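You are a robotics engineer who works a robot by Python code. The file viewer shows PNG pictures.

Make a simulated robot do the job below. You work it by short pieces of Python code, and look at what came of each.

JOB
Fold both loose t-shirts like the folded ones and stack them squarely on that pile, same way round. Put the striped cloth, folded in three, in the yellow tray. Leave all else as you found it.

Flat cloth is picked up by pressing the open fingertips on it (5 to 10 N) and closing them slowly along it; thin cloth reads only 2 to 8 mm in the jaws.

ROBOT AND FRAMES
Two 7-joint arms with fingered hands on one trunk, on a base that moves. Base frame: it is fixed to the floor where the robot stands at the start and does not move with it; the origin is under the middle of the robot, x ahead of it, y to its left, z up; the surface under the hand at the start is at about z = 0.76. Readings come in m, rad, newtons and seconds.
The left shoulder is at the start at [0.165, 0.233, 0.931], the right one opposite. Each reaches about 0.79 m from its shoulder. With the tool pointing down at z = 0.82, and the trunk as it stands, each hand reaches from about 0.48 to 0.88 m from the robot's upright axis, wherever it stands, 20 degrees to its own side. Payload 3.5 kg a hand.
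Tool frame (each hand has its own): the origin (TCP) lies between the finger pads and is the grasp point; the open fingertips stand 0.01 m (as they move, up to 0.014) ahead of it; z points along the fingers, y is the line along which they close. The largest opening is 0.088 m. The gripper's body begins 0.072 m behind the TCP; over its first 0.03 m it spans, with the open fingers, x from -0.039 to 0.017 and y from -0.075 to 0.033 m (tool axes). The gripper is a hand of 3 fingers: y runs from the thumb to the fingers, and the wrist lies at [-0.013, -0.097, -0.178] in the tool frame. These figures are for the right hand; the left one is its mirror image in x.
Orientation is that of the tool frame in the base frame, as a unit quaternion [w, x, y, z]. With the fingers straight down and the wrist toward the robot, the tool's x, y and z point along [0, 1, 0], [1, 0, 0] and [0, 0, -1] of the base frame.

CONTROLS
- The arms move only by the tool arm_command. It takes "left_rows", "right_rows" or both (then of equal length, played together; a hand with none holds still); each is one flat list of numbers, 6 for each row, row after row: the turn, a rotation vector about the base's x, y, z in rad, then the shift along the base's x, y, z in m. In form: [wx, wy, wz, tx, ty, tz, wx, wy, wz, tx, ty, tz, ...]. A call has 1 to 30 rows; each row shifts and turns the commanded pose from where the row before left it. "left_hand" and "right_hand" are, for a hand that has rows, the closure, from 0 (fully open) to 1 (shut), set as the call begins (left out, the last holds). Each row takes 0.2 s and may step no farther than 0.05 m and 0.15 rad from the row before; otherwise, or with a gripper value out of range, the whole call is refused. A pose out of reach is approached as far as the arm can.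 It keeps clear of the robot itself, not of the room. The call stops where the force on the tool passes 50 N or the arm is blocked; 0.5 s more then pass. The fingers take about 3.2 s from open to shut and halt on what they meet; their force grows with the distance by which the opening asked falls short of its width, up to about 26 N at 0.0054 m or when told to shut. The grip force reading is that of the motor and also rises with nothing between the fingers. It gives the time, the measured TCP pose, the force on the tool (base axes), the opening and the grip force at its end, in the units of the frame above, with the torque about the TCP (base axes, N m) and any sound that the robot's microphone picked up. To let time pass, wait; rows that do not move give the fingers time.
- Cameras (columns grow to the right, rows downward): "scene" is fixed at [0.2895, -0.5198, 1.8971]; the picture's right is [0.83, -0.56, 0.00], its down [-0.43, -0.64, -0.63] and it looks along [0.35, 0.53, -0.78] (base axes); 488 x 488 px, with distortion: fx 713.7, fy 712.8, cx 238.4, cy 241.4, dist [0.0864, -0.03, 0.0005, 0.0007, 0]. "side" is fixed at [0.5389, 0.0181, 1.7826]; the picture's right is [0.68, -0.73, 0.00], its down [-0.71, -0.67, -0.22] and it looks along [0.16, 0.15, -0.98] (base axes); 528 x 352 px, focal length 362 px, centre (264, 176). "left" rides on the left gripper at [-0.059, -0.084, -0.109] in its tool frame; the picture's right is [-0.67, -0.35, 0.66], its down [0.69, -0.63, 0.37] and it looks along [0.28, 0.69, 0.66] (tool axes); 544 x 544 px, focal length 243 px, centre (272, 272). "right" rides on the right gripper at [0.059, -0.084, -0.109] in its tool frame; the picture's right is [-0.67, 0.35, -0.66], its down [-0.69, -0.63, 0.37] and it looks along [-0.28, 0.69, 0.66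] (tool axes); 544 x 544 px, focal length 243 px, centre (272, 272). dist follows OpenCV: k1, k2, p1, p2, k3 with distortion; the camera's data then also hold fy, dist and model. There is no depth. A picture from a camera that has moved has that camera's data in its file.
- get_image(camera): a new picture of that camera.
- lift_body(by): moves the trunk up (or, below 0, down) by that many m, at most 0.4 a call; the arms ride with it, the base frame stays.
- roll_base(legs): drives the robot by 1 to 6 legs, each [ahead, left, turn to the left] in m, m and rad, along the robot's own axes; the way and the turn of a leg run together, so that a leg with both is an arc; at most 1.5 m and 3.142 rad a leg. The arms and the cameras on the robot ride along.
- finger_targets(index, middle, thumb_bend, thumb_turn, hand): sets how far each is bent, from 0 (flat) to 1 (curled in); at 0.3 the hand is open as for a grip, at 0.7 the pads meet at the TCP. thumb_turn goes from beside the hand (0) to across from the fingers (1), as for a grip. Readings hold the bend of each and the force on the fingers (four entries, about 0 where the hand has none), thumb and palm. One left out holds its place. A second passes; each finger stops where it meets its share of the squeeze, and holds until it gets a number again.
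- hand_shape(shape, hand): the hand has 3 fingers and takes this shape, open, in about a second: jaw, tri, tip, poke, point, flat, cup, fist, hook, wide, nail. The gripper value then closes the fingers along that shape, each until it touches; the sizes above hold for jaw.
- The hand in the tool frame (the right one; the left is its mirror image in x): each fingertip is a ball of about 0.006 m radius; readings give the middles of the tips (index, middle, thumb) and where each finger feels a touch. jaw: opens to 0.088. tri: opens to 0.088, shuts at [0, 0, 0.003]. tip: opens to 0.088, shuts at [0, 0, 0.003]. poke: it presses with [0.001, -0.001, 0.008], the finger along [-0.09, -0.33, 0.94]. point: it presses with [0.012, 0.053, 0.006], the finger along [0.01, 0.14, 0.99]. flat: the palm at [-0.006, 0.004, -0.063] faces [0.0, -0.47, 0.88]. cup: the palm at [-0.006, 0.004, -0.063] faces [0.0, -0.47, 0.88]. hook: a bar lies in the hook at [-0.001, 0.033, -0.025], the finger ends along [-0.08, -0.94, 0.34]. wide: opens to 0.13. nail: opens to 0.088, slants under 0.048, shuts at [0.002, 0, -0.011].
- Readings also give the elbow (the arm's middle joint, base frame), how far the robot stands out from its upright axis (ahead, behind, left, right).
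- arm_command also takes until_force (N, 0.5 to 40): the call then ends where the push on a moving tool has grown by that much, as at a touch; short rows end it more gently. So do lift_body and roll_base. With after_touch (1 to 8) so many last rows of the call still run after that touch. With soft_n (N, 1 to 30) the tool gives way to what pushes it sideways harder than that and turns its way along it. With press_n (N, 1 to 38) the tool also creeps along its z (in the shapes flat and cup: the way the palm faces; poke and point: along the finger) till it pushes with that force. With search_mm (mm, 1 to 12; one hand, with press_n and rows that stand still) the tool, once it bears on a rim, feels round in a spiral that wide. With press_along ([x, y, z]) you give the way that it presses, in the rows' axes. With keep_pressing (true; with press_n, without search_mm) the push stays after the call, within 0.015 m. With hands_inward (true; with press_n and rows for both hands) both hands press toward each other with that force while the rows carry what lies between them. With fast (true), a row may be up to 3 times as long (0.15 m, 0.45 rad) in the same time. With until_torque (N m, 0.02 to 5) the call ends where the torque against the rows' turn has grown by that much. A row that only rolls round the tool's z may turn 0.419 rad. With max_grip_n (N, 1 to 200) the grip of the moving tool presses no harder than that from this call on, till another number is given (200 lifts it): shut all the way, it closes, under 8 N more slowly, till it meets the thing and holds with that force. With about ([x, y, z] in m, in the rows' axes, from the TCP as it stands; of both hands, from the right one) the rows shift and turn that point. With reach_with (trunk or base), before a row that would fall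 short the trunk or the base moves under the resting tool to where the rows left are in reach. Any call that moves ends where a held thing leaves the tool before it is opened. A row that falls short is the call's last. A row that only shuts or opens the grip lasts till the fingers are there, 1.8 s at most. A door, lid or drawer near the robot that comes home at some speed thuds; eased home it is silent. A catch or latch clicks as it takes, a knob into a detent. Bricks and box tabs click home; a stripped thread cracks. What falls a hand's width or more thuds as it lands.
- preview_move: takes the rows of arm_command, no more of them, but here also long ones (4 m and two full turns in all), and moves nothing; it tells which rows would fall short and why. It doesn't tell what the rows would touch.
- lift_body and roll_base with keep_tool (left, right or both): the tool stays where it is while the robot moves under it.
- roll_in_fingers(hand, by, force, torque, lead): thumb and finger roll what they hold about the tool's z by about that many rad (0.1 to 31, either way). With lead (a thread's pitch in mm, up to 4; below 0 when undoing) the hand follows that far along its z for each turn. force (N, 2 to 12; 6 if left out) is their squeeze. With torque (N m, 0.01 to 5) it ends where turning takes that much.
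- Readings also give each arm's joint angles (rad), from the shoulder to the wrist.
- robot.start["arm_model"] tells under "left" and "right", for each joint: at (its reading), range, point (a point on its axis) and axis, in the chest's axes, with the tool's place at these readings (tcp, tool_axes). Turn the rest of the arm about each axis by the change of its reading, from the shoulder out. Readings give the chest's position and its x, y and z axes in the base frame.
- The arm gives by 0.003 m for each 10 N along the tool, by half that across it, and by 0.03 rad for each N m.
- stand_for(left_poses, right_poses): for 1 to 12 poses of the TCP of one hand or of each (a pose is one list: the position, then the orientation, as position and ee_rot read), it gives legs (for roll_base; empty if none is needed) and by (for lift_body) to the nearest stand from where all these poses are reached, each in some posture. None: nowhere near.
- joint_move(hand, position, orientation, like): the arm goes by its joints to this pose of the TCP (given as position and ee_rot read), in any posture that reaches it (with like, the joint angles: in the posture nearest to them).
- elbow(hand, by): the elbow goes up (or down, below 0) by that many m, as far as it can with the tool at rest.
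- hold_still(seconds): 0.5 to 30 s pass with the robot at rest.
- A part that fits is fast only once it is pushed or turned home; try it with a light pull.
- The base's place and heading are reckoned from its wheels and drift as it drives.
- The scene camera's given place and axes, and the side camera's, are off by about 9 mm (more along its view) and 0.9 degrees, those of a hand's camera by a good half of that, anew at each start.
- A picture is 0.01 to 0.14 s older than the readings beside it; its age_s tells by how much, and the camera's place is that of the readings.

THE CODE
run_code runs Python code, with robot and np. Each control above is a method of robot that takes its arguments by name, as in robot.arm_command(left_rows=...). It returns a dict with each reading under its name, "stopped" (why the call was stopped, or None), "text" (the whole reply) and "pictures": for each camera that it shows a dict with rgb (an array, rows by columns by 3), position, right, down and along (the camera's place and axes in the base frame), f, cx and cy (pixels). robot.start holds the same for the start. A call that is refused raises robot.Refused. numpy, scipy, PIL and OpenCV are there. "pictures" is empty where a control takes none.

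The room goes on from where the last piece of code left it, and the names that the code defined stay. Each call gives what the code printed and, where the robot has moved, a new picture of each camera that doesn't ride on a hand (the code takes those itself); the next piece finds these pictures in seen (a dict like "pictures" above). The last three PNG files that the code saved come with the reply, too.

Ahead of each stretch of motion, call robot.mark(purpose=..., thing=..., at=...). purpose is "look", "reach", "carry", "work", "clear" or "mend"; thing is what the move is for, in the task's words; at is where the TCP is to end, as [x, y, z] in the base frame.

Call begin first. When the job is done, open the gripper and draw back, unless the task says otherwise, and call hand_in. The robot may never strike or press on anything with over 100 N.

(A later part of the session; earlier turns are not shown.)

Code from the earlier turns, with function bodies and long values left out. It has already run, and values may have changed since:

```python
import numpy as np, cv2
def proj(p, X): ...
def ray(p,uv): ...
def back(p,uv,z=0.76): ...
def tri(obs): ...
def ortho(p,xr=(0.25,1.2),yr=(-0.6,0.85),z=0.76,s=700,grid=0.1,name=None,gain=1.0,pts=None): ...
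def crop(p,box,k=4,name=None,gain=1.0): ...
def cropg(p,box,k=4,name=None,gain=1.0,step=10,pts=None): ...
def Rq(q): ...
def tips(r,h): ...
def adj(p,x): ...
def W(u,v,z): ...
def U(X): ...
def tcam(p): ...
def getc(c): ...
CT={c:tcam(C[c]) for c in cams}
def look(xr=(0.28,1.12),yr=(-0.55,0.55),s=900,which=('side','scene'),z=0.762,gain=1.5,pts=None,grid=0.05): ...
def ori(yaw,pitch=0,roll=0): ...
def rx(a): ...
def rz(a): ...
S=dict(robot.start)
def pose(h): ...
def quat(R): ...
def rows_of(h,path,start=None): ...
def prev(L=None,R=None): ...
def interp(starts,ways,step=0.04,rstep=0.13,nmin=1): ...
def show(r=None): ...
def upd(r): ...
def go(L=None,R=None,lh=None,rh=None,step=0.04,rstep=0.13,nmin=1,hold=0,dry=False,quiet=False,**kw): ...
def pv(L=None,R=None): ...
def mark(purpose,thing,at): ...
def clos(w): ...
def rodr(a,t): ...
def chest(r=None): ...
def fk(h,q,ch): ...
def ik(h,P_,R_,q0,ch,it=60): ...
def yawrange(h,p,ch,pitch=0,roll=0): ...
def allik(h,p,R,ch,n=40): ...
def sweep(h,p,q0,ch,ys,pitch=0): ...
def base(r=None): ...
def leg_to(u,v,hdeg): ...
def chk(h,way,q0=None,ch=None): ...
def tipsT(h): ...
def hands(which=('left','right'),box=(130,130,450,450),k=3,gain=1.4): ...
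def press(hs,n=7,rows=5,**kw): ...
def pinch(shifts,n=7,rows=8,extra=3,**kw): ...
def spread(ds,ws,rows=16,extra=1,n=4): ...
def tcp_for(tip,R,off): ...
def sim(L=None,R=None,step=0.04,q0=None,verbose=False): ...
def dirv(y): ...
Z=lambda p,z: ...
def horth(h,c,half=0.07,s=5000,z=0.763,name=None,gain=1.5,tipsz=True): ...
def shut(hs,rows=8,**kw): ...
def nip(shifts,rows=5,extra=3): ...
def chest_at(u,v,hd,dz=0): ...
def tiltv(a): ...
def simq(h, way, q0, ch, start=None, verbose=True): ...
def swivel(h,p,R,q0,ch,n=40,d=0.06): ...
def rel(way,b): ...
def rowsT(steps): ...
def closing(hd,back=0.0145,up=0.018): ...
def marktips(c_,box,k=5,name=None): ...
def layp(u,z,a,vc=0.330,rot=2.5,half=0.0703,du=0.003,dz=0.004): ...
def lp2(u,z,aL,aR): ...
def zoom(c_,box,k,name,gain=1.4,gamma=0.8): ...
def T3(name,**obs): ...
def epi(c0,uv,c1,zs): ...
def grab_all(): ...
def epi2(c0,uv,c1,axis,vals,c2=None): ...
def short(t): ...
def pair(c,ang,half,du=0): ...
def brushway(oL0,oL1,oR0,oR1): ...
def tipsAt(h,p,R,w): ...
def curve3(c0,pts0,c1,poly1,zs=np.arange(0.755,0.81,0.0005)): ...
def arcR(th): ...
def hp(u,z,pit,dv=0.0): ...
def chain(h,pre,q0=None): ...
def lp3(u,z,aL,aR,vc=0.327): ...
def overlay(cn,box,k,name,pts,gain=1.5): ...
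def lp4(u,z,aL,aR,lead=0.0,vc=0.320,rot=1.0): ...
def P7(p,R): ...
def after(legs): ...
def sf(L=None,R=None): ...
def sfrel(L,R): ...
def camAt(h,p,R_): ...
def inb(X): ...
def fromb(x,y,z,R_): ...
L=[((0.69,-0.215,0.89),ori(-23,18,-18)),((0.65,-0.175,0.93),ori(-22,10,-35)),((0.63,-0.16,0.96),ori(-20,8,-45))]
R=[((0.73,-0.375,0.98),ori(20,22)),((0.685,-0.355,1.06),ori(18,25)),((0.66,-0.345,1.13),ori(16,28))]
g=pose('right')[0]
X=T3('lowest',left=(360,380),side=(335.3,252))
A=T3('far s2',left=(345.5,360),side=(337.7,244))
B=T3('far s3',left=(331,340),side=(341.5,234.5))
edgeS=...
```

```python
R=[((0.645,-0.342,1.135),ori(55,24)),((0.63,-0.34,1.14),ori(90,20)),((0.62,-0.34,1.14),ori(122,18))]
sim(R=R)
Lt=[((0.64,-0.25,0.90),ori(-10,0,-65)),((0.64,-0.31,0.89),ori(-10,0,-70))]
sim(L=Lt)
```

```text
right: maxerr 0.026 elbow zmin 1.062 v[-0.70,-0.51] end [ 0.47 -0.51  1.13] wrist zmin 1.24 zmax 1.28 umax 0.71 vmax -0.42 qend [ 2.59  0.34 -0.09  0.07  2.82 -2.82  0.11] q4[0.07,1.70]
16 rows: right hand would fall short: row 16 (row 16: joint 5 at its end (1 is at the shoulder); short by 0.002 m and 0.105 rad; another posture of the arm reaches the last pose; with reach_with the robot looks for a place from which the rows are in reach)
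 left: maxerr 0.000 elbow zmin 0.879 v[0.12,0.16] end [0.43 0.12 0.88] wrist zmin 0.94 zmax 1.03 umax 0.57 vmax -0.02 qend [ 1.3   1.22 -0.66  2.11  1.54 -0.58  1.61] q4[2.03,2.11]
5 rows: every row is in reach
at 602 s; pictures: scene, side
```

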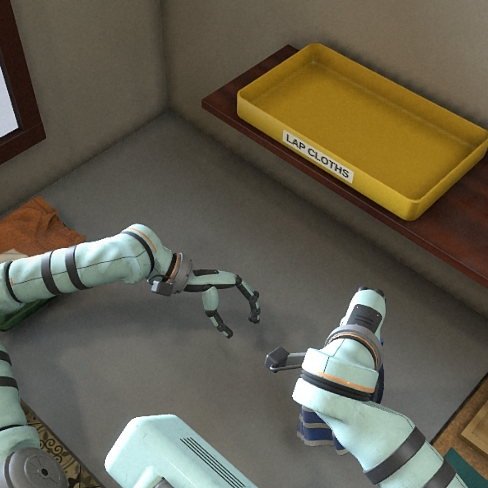

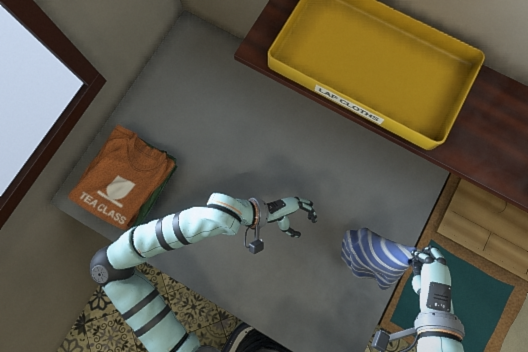

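```python
for yw,pt,u in ((112,28,0.60),(112,38,0.60),(120,38,0.58),(105,30,0.61)):
    print(yw,pt,u); sim(R=[((0.64,-0.342,1.135),ori(50,28)),((0.615,-0.34,1.135),ori(85,(28+pt)/2)),((u,-0.34,1.135),ori(yw,pt))])
```

```text
112 28 0.6
 right: maxerr 0.000 elbow zmin 1.021 v[-0.71,-0.60] end [ 0.53 -0.6   1.02] wrist zmin 1.24 zmax 1.25 umax 0.67 vmax -0.42 qend [ 2.14  0.58 -0.31  1.04  2.82 -2.12  0.16] q4[1.04,1.72]
14 rows: every row is in reach
112 38 0.6
 right: maxerr 0.000 elbow zmin 0.995 v[-0.71,-0.62] end [ 0.53 -0.62  1.  ] wrist zmin 1.22 zmax 1.25 umax 0.68 vmax -0.42 qend [ 2.04  0.63 -0.33  1.14  2.82 -1.87  0.01] q4[1.14,1.72]
14 rows: every row is in reach
120 38 0.58
 right: maxerr 0.000 elbow zmin 0.979 v[-0.71,-0.57] end [ 0.54 -0.57  0.98] wrist zmin 1.22 zmax 1.25 umax 0.68 vmax -0.42 qend [ 2.03  0.43 -0.05  1.11  2.82 -2.19  0.24] q4[1.11,1.72]
15 rows: every row is in reach
105 30 0.61
 right: maxerr 0.000 elbow zmin 1.031 v[-0.71,-0.64] end [ 0.52 -0.64  1.03] wrist zmin 1.24 zmax 1.25 umax 0.67 vmax -0.42 qend [ 2.16  0.74 -0.55  1.13  2.82 -1.8  -0.01] q4[1.13,1.72]
13 rows: every row is in reach
at 602 s; pictures: scene, side
```

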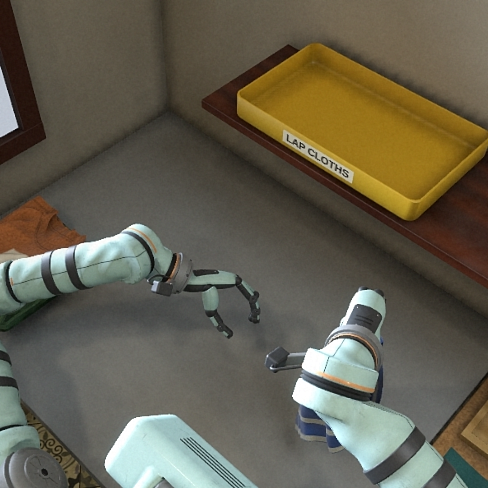

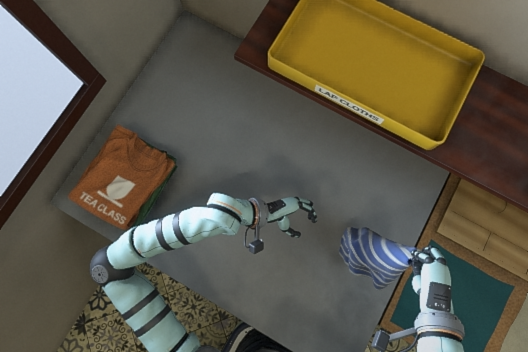

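```python
mark('reach','striped cloth, its free near corner',(0.62,-0.30,0.89))
R=[((0.64,-0.342,1.135),ori(50,28)),((0.615,-0.34,1.135),ori(85,30)),((0.60,-0.34,1.135),ori(113,32))]
L=[((0.63,-0.165,0.945),ori(-17,5,-50)),((0.63,-0.172,0.93),ori(-14,2,-56)),((0.63,-0.18,0.915),ori(-10,0,-62))]
go(L=L,R=R,rstep=0.1)
upd(robot.hold_still(seconds=1.0))
grab_all()
hands(('left',),box=(150,0,544,500),k=2)
zoom('side',(300,215,430,320),8,'z_side.png',gain=1.6)
zoom('scene',(230,320,400,488),6,'z_scene.png',gain=1.5)
```

```text
t=606.9 stopped=None
 left: p=[ 0.63   -0.1801  0.9158] F=[-0.9  0.  -0.7] w=0.0332 g=0.0 ff=[0.1, 0.0, 0.0, 0.0, 0.0, 0.1] elb=[0.336 0.171 0.938] q=[ 0.97  1.6  -0.27  2.06  2.33 -0.72  0.97]
 right: p=[ 0.6001 -0.3401  1.1348] F=[-2.3 -0.4 -1.3] w=0.0000 g=25.8 ff=[0.0, 0.0, 0.1, 0.0, 0.0, 0.0] elb=[ 0.532 -0.611  1.014] q=[ 2.13  0.62 -0.35  1.09  2.85 -2.    0.09] ["left joints allow a turn about the tool's z of: [1.571, -1.571]", "right joints allow a turn about the tool's z of: [2.443, 0.0]", 'stops so far: 1']
at 608 s; pictures: scene, side, h_left.png, z_side.png, z_scene.png
```

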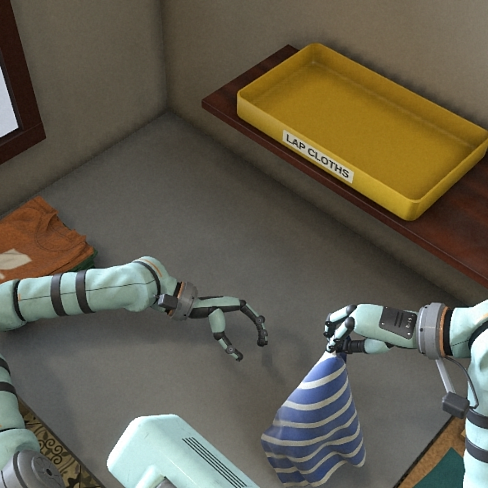

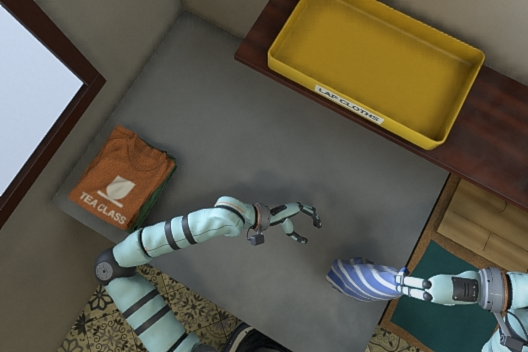

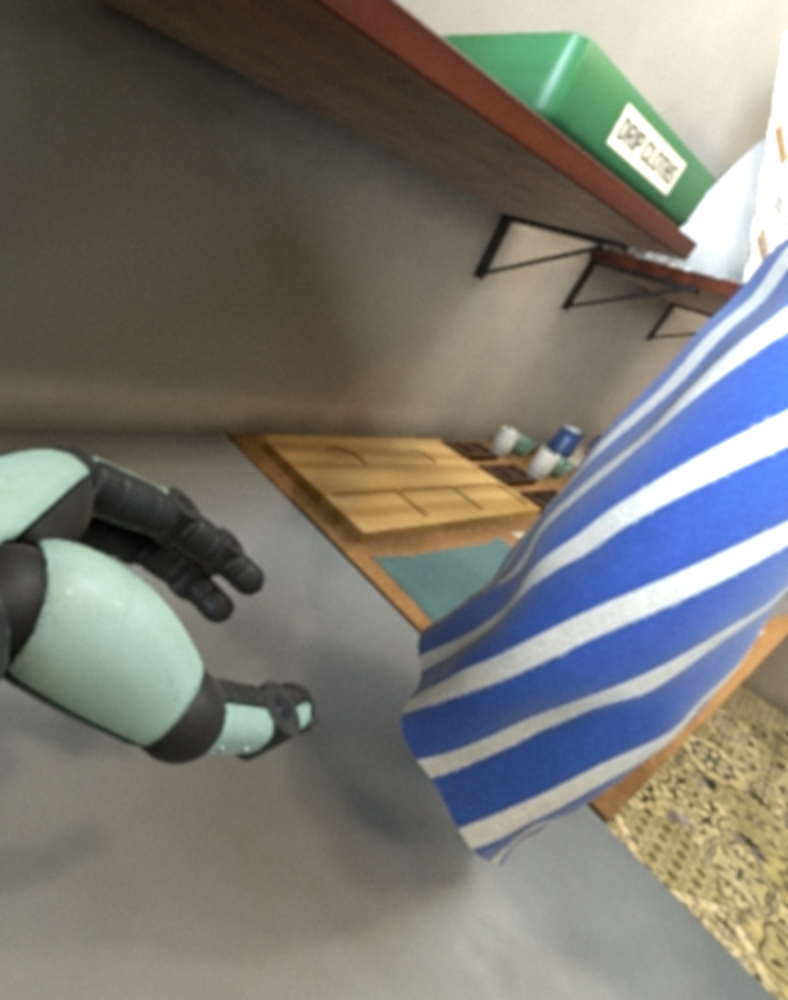

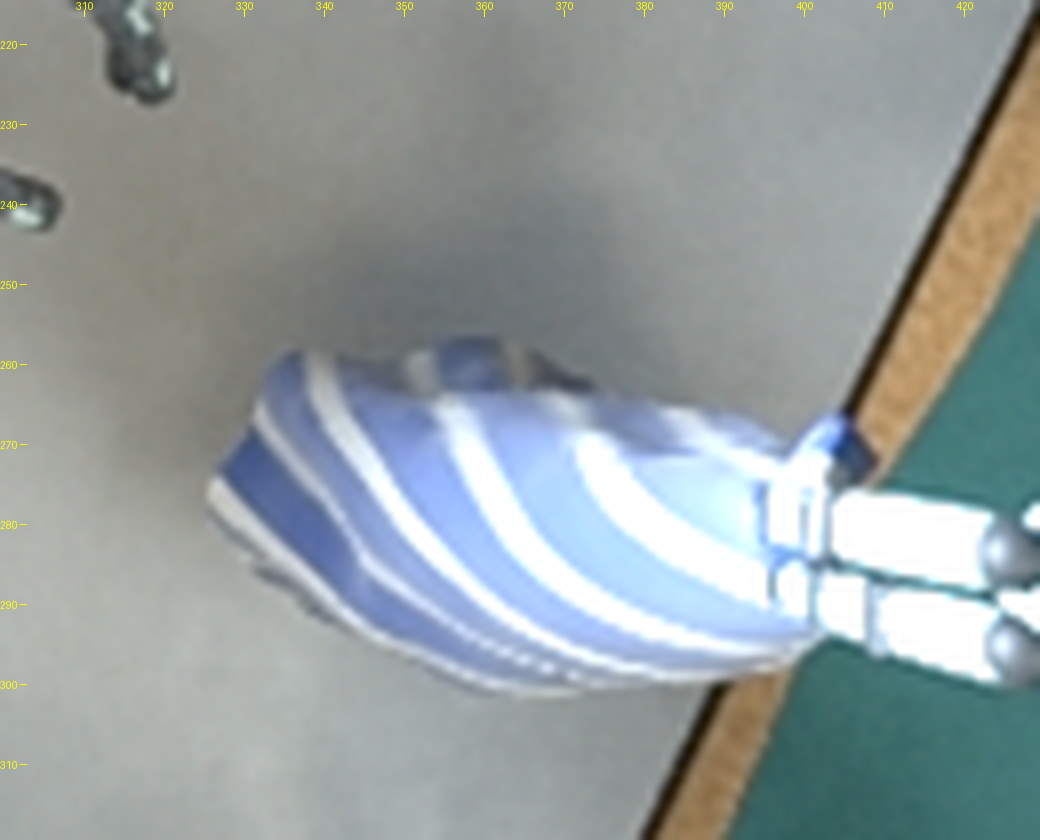

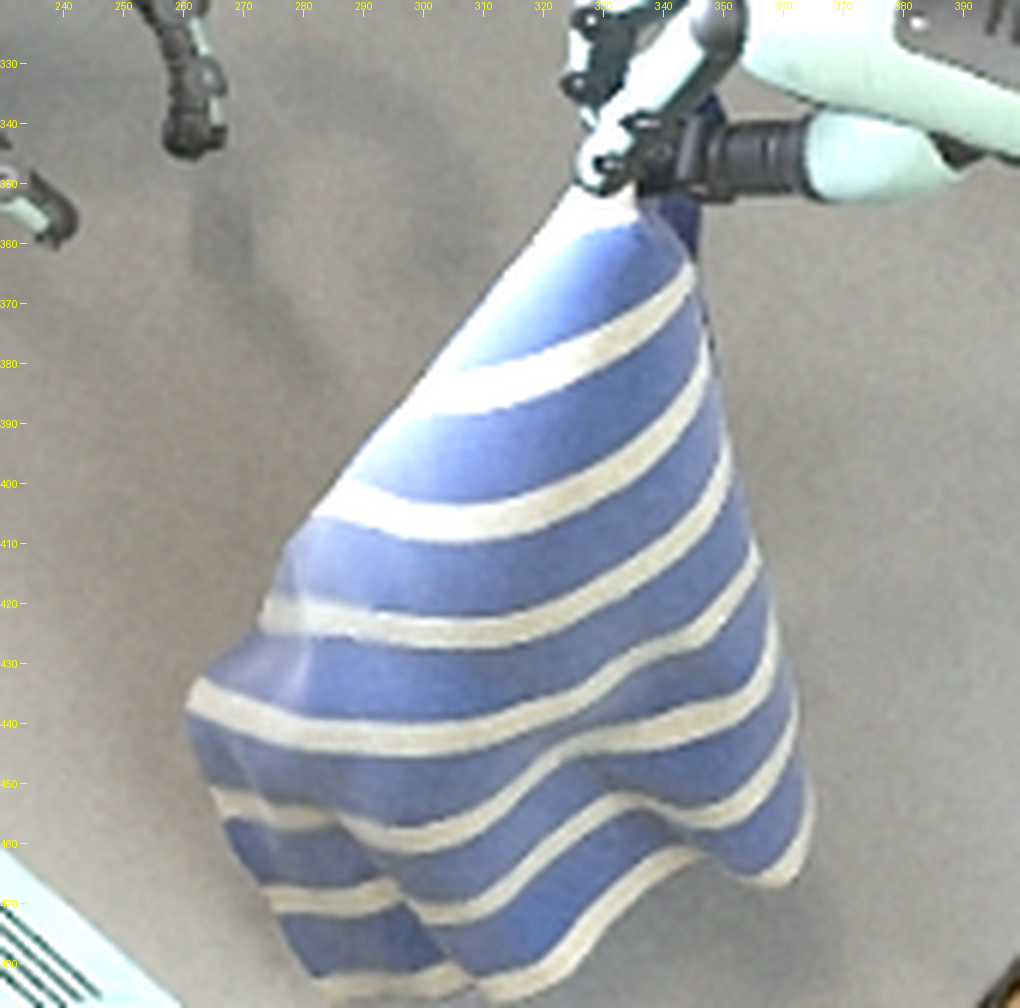

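```python
hands(('right',),box=(0,150,400,544),k=2)
sim(L=[((0.68,-0.205,0.91),ori(-22,0,-62)),((0.715,-0.26,0.905),ori(-35,0,-62))])
```

```text
left: maxerr 0.000 elbow zmin 0.879 v[0.05,0.15] end [0.49 0.05 0.88] wrist zmin 0.98 zmax 0.99 umax 0.73 vmax -0.01 qend [ 1.52  0.98 -0.57  1.35  2.56 -1.38  0.74] q4[1.35,1.88]
4 rows: every row is in reach
at 609 s; pictures: scene, side, h_right.png
```

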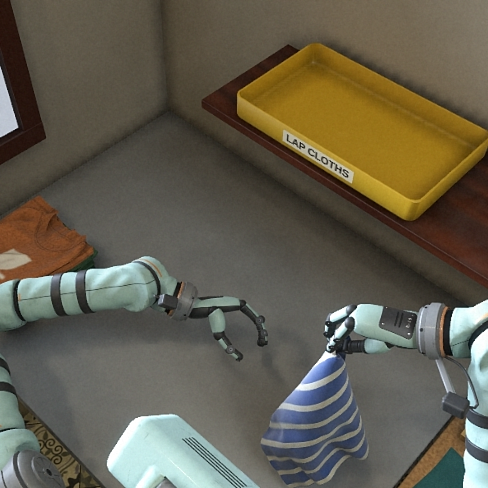

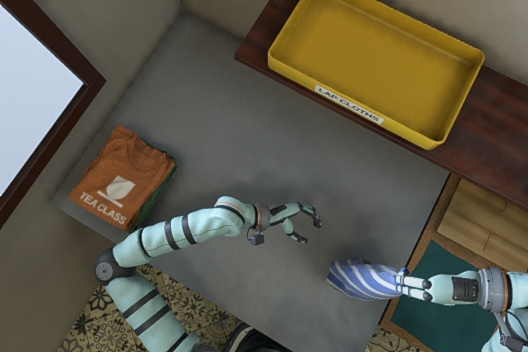

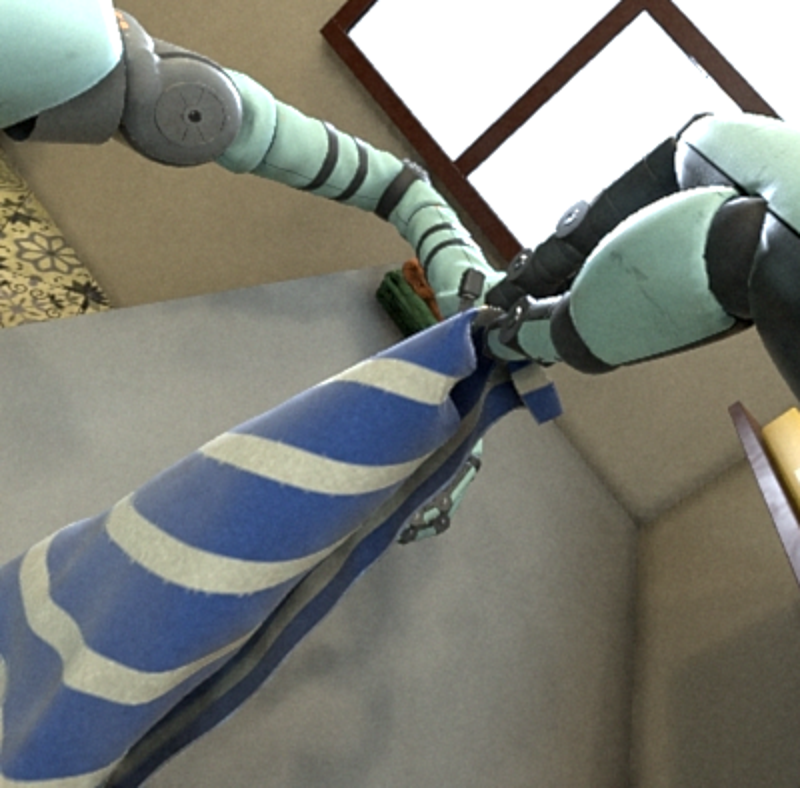

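```python
L=[((0.68,-0.205,0.91),ori(-28,0,-60)),((0.715,-0.265,0.905),ori(-50,0,-58))]
sim(L=L)
go(L=L,step=0.025)
grab_all()
hands(('left',),box=(150,0,544,500),k=2)
```

```text
left: maxerr 0.000 elbow zmin 0.884 v[0.00,0.16] end [0.52 0.   0.9 ] wrist zmin 0.99 zmax 0.99 umax 0.77 vmax -0.00 qend [ 1.68  0.84 -0.64  1.05  2.76 -1.77  0.64] q4[1.05,1.91]
6 rows: every row is in reach
t=610.4 stopped=None
 left: p=[ 0.7157 -0.2655  0.9047] F=[ 0.6  1.1 -1.5] w=0.0332 g=0.0 ff=[0.1, 0.0, 0.0, 0.0, 0.0, 0.0] elb=[ 0.516 -0.     0.888] q=[ 1.64  0.81 -0.52  1.08  2.7  -1.82  0.72]
 right: p=[ 0.6009 -0.34    1.1346] F=[-1.4  0.  -1.9] w=0.0000 g=25.9 ff=[0.1, 0.0, 0.0, 0.0, 0.1, 0.0] elb=[ 0.532 -0.611  1.015] q=[ 2.13  0.62 -0.35  1.09  2.85 -2.    0.09] ["left joints allow a turn about the tool's z of: [0.698, -1.396]", 'stops so far: 1']
at 611 s; pictures: scene, side, h_left.png
```

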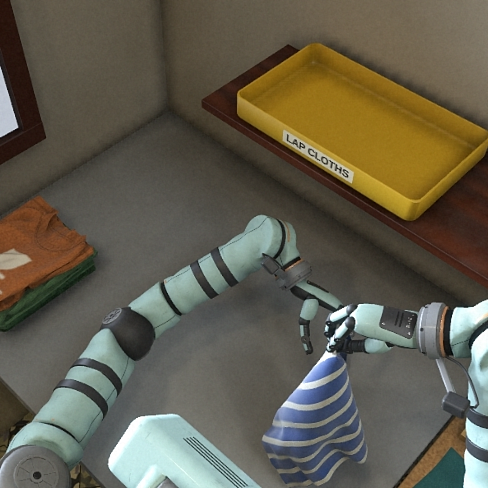

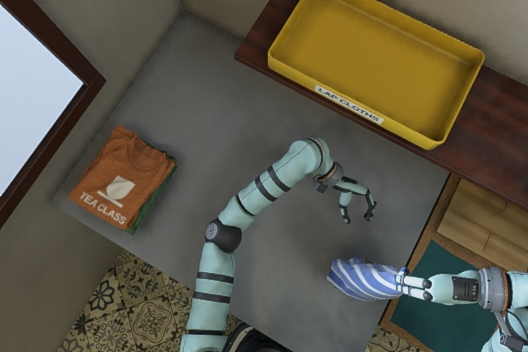

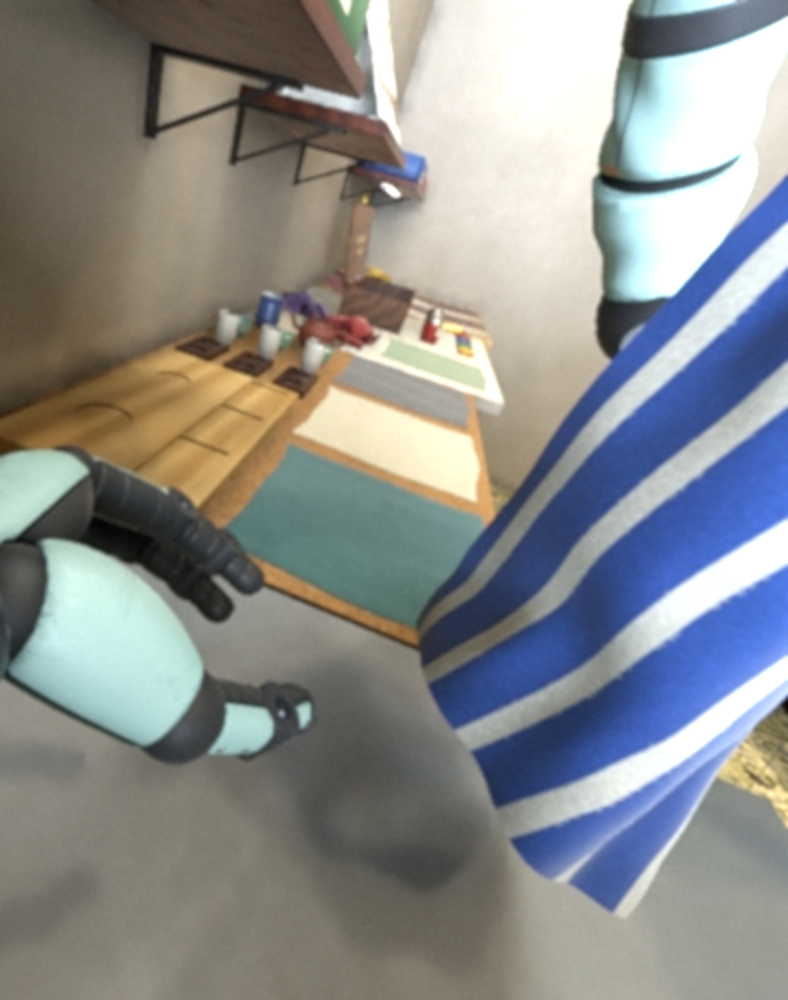

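```python
T3('lowest',left=(461.5,458.5),scene=(283,487))
b=base(); bn=(-0.03,-0.19,0.0)
def relto(p): return np.array(p)+np.array([b[0]-bn[0],b[1]-bn[1],0])
L1=[((0.70,-0.18,0.91),ori(-35,0,-45)),((0.68,-0.08,0.91),ori(-25,5,-15))]
R1=[((0.64,-0.38,1.135),ori(85,32)),((0.70,-0.46,1.135),ori(55,32))]
sim(L=L1,R=R1)
ch2=chest_at(*bn)
qR=simq('right',R1,np.array(S['right_joint angles']),chest())
lay=[((0.745,-0.36,1.125),ori(50,32)),((0.735,-0.35,1.095),ori(50,32)),((0.68,-0.295,1.035),ori(50,30)),((0.61,-0.23,0.955),ori(50,26)),((0.54,-0.165,0.87),ori(50,20)),((0.485,-0.115,0.81),ori(50,12)),((0.46,-0.095,0.783),ori(50,8))]
simq('right',lay,qR,ch2)
qL=simq('left',L1,np.array(S['left_joint angles']),chest())
simq('left',[((0.56,0.13,0.93),ori(-25,5,-5))],qL,ch2)
print(short(prev(None,rel(lay,bn))))
```

```text
lowest [ 0.5299 -0.3242  0.7898] [0.0176 0.0176]
 left: maxerr 0.000 elbow zmin 0.887 v[0.02,0.15] end [0.39 0.15 0.93] wrist zmin 1.00 zmax 1.07 umax 0.76 vmax 0.02 qend [ 1.29  1.46 -0.3   1.78  2.16 -1.53  0.78] q4[1.16,1.78]
 right: maxerr 0.000 elbow zmin 0.998 v[-0.73,-0.63] end [ 0.49 -0.73  1.  ] wrist zmin 1.23 zmax 1.23 umax 0.67 vmax -0.51 qend [ 1.97  1.04 -0.39  1.47  2.1  -1.56  0.48] q4[1.15,1.47]
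9 rows: every row is in reach
   right: err 0.000 elb z[1.00,1.01] v[-0.73,-0.63] end [ 0.49 -0.73  1.  ] wrist vmax -0.51 end [ 0.61 -0.61  1.23] q [ 1.97  1.04 -0.39  1.47  2.1  -1.56  0.48]
   right: err 0.000 elb z[0.86,1.06] v[-0.57,-0.47] end [ 0.43 -0.47  0.86] wrist vmax -0.20 end [ 0.39 -0.2   0.95] q [ 1.69  0.59 -1.    2.1   1.33 -1.65  1.4 ]
   left: err 0.000 elb z[0.89,0.93] v[0.03,0.15] end [0.39 0.15 0.93] wrist vmax 0.02 end [0.6  0.02 1.07] q [ 1.29  1.46 -0.3   1.78  2.16 -1.53  0.78]
   left: err 0.000 elb z[0.95,0.96] v[0.32,0.32] end [0.25 0.32 0.96] wrist vmax 0.20 end [0.47 0.2  1.1 ] q [ 1.22  1.61 -0.21  1.8   2.19 -1.56  0.67]
every row is in reach
at 611 s; pictures: scene, side
```

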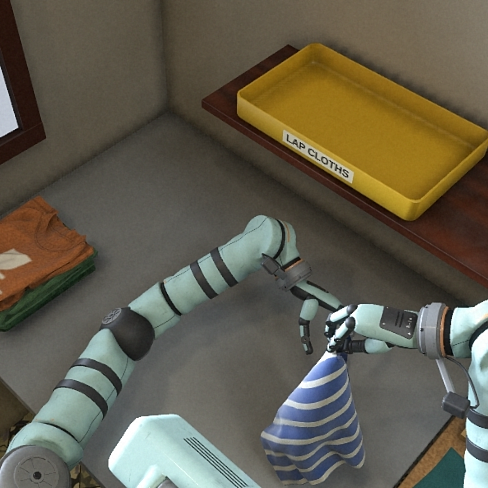

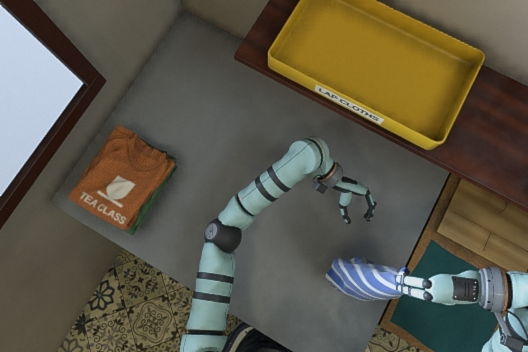

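```python
show()
print(L1, R1, bn)
for p,R in lay: print(np.round(p,3))
import inspect
grab_all()
```

```text
t=610.4 stopped=None
 left: p=[ 0.7157 -0.2655  0.9047] F=[ 0.6  1.1 -1.5] w=0.0332 g=0.0 ff=[0.1, 0.0, 0.0, 0.0, 0.0, 0.0] elb=[ 0.516 -0.     0.888] q=[ 1.64  0.81 -0.52  1.08  2.7  -1.82  0.72]
 right: p=[ 0.6009 -0.34    1.1346] F=[-1.4  0.  -1.9] w=0.0000 g=25.9 ff=[0.1, 0.0, 0.0, 0.0, 0.1, 0.0] elb=[ 0.532 -0.611  1.015] q=[ 2.13  0.62 -0.35  1.09  2.85 -2.    0.09] ["left joints allow a turn about the tool's z of: [0.698, -1.396]", 'stops so far: 1']
[((0.7, -0.18, 0.91), array([[ 0.4056,  0.8192, -0.4056],
       [ 0.5792, -0.5736, -0.5792],
       [-0.7071,  0.    , -0.7071]])), ((0.68, -0.08, 0.91), array([[ 0.4082,  0.9124, -0.03  ],
       [ 0.8754, -0.4006, -0.2705],
       [-0.2588,  0.0842, -0.9623]]))] [((0.64, -0.38, 1.135), array([[-0.9962,  0.0739,  0.0462],
       [ 0.0872,  0.8448,  0.5279],
       [ 0.    ,  0.5299, -0.848 ]])), ((0.7, -0.46, 1.135), array([[-0.8192,  0.4864,  0.3039],
       [ 0.5736,  0.6947,  0.4341],
       [ 0.    ,  0.5299, -0.848 ]]))] (-0.03, -0.19, 0.0)
[ 0.745 -0.36   1.125]
[ 0.735 -0.35   1.095]
[ 0.68  -0.295  1.035]
[ 0.61  -0.23   0.955]
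[ 0.54  -0.165  0.87 ]
[ 0.485 -0.115  0.81 ]
[ 0.46  -0.095  0.783]
at 611 s; pictures: none, as the robot has not moved
```

```python
from PIL import Image
print(type(CT), CT.keys())
for k in ['scene','side']:
    zoom(CT[k],(0,0,CT[k]['rgb'].shape[1],CT[k]['rgb'].shape[0]),2,k+'_now.png')
print(base())
```

```text
<class 'dict'> dict_keys(['scene', 'side', 'left', 'right'])
Traceback (most recent call last):
  File "code254", line 4, in <module>
    zoom(CT[k],(0,0,CT[k]['rgb'].shape[1],CT[k]['rgb'].shape[0]),2,k+'_now.png')
    ~~~~^^^^^^^^^^^^^^^^^^^^^^^^^^^^^^^^^^^^^^^^^^^^^^^^^^^^^^^^^^^^^^^^^^^^^^^^
  File "code106", line 3, in zoom
    a=CT[c_]['rgb'].astype(float)/255; a=np.clip((a*gain),0,1)**gamma
      ~~^^^^
TypeError: unhashable type: 'dict'
at 611 s; pictures: none, as the robot has not moved
```

```python
for k in ['scene','side']:
    zoom(k,(0,0,CT[k]['rgb'].shape[1],CT[k]['rgb'].shape[0]),2,k+'_now.png')
print(base())
```

```text
(np.float64(0.07347512473634163), np.float64(-0.35026483700905375), np.float64(0.04262084703509999))
at 611 s; pictures: scene_now.png, side_now.png
```

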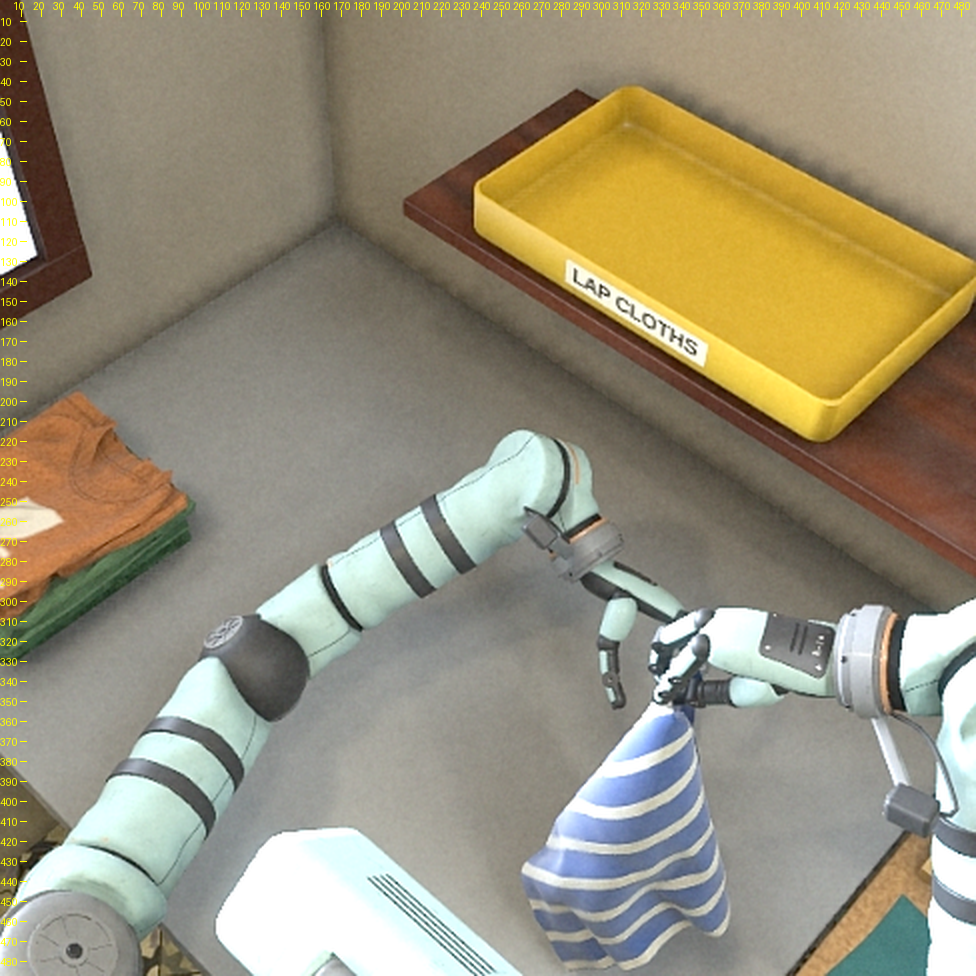

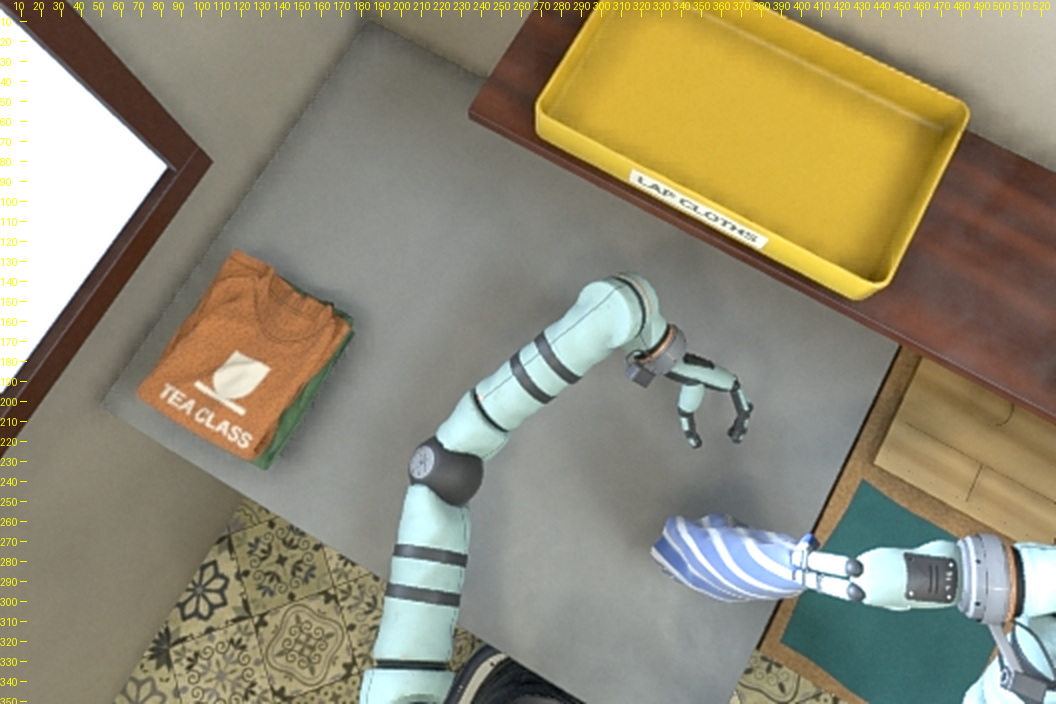

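```python
print(sim(L1,R1))
mark('carry','striped cloth',(0.70,-0.46,1.135))
go(L=L1,R=R1)
upd(robot.roll_base(legs=[leg_to(*bn)]))
show(); print(base())
print(sim(None,lay))
```

```text
left: maxerr 0.000 elbow zmin 0.887 v[0.02,0.15] end [0.39 0.15 0.93] wrist zmin 1.00 zmax 1.07 umax 0.76 vmax 0.02 qend [ 1.29  1.46 -0.3   1.78  2.16 -1.53  0.78] q4[1.16,1.78]
 right: maxerr 0.000 elbow zmin 0.998 v[-0.73,-0.63] end [ 0.49 -0.73  1.  ] wrist zmin 1.23 zmax 1.23 umax 0.67 vmax -0.51 qend [ 1.97  1.04 -0.39  1.47  2.1  -1.56  0.48] q4[1.15,1.47]
9 rows: every row is in reach
None
t=614.0 stopped=None
 left: p=[ 0.6791 -0.0801  0.9106] F=[ 0.7 -0.8  0.1] w=0.0332 g=0.1 ff=[0.1, 0.1, 0.1, 0.0, 0.0, 0.0] elb=[0.38  0.152 0.94 ] q=[ 1.29  1.48 -0.29  1.8   2.16 -1.52  0.78]
 right: p=[ 0.6993 -0.4594  1.1351] F=[-1.5 -0.1 -1.1] w=0.0000 g=25.8 ff=[0.0, 0.0, 0.1, 0.0, 0.0, 0.1] elb=[ 0.5   -0.726  0.995] q=[ 1.95  0.99 -0.3   1.49  2.07 -1.64  0.52] ["left joints allow a turn about the tool's z of: [1.047, -2.094]", "right joints allow a turn about the tool's z of: [2.269, -1.047]", 'stops so far: 1']
t=616.2 stopped=None
 left: p=[0.5793 0.0778 0.9098] F=[ 0.8 -0.2  0.6] w=0.0332 g=0.0 ff=[0.0, 0.0, 0.1, 0.0, 0.0, 0.0] elb=[0.281 0.311 0.94 ] q=[ 1.29  1.48 -0.3   1.8   2.16 -1.52  0.79]
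 right: p=[ 0.5981 -0.3021  1.1347] F=[-0.7 -0.3 -0.6] w=0.0000 g=26.0 ff=[0.0, 0.0, 0.0, 0.0, 0.1, 0.0] elb=[ 0.397 -0.568  0.995] q=[ 1.95  1.   -0.3   1.48  2.08 -1.64  0.53] ['stops so far: 1']
(np.float64(-0.026932155725338264), np.float64(-0.1902928768713798), np.float64(-0.30115383004339424))
 right: maxerr 0.000 elbow zmin 0.846 v[-0.56,-0.46] end [ 0.43 -0.46  0.85] wrist zmin 0.95 zmax 1.23 umax 0.64 vmax -0.20 qend [ 1.63  0.54 -0.94  2.1   1.34 -1.72  1.38] q4[0.50,2.11]
24 rows: every row is in reach
None
at 616 s; pictures: scene, side
```

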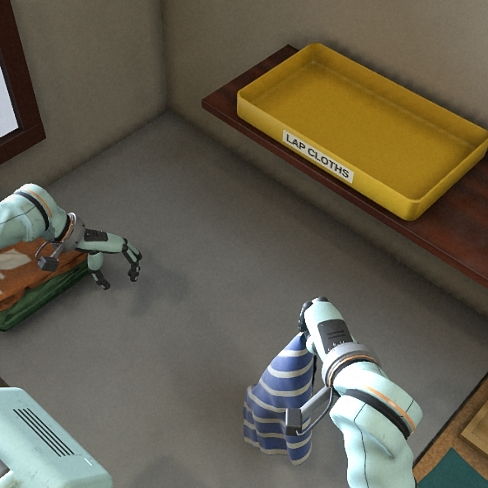

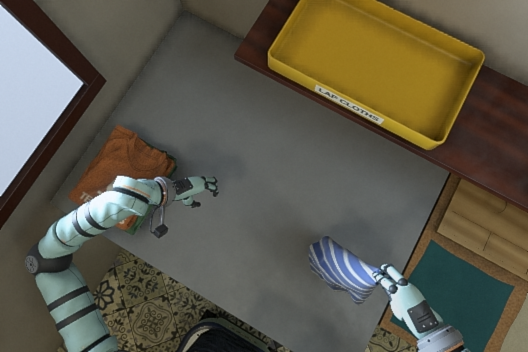

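```python
mark('work','striped cloth',(0.46,-0.095,0.783))
go(R=lay[:4],step=0.03)
grab_all()
zoom('scene',(150,230,488,488),3,'a.png'); zoom('side',(220,150,480,352),4,'b.png'); zoom('left',(0,0,544,544),2,'c.png')
```

```text
t=620.1 stopped=None
 left: p=[0.5789 0.0781 0.9101] F=[1.1 0.8 0.2] w=0.0332 g=0.0 ff=[0.0, 0.0, 0.0, 0.1, 0.0, 0.0] elb=[0.281 0.31  0.94 ] q=[ 1.29  1.48 -0.3   1.8   2.16 -1.52  0.79]
 right: p=[ 0.6098 -0.2295  0.9544] F=[-1.   0.3  0.9] w=0.0000 g=25.5 ff=[0.1, 0.0, 0.0, 0.0, 0.0, 0.0] elb=[ 0.403 -0.564  0.897] q=[ 1.62  0.89 -0.46  1.84  1.63 -1.41  0.69] ["right joints allow a turn about the tool's z of: [2.443, -1.745]", 'stops so far: 1']
at 620 s; pictures: scene, side, a.png, b.png, c.png
```

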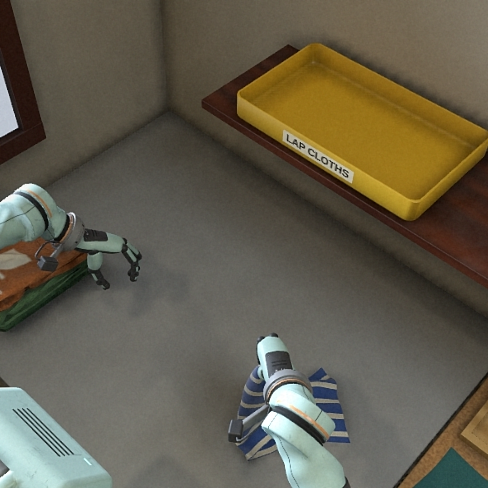

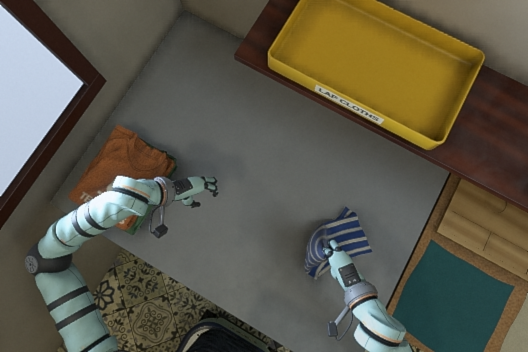

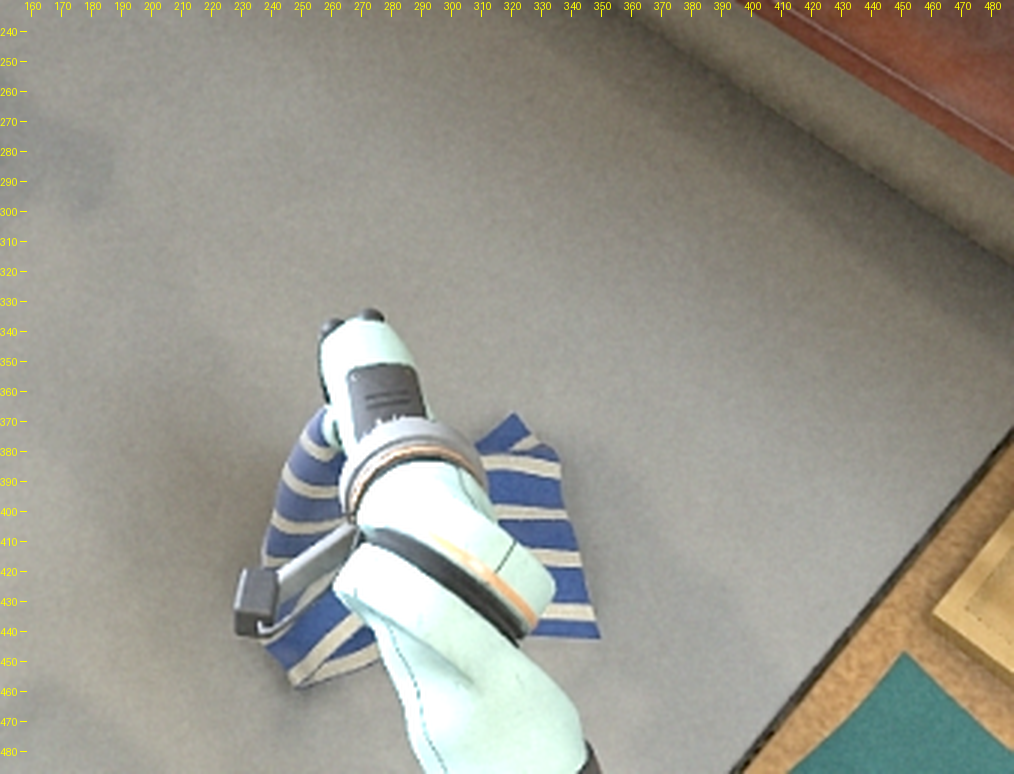

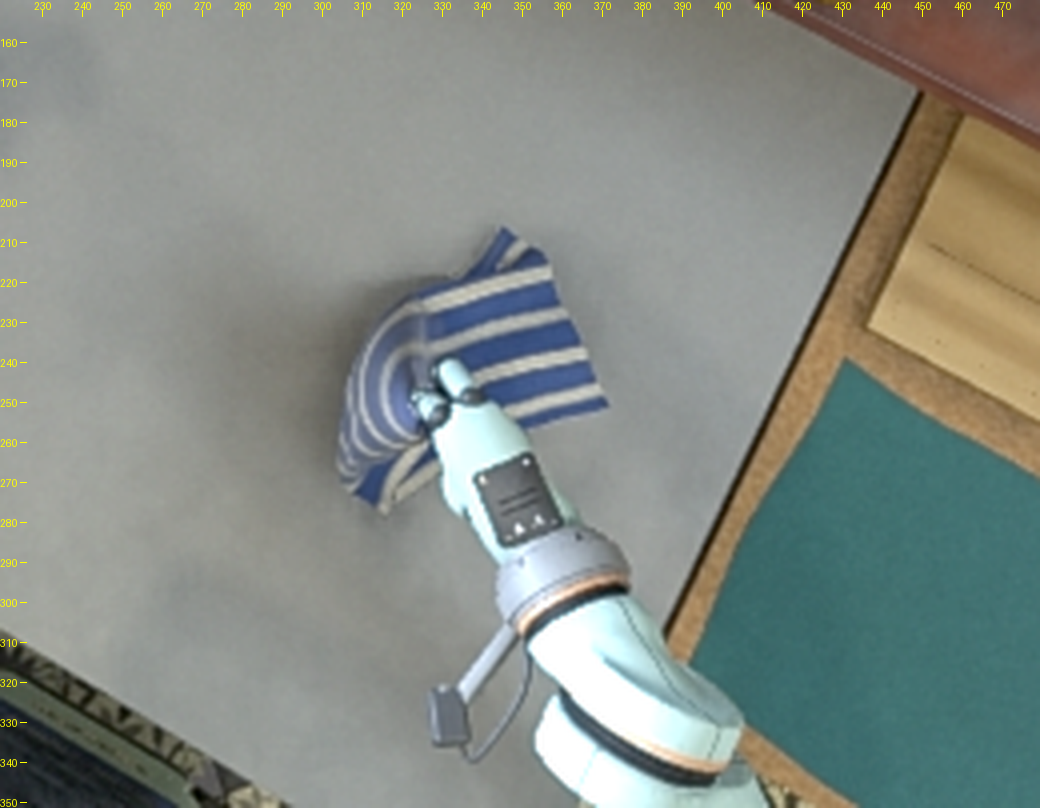

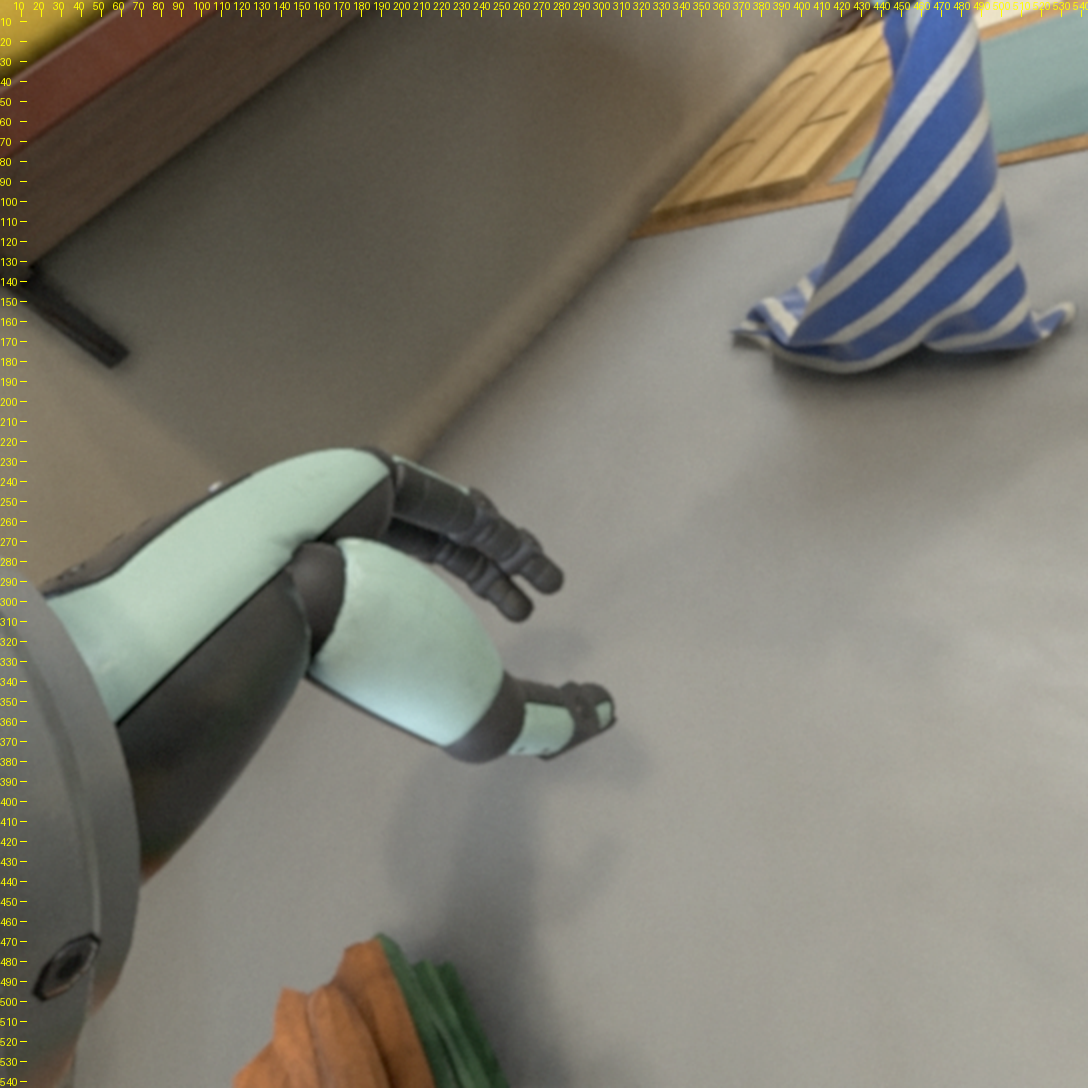

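```python
look((0.35,0.85),(-0.48,0.05),s=1600)
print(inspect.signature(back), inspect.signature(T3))
```

```text
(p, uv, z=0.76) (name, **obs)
at 621 s; pictures: o_side.png, o_scene.png
```

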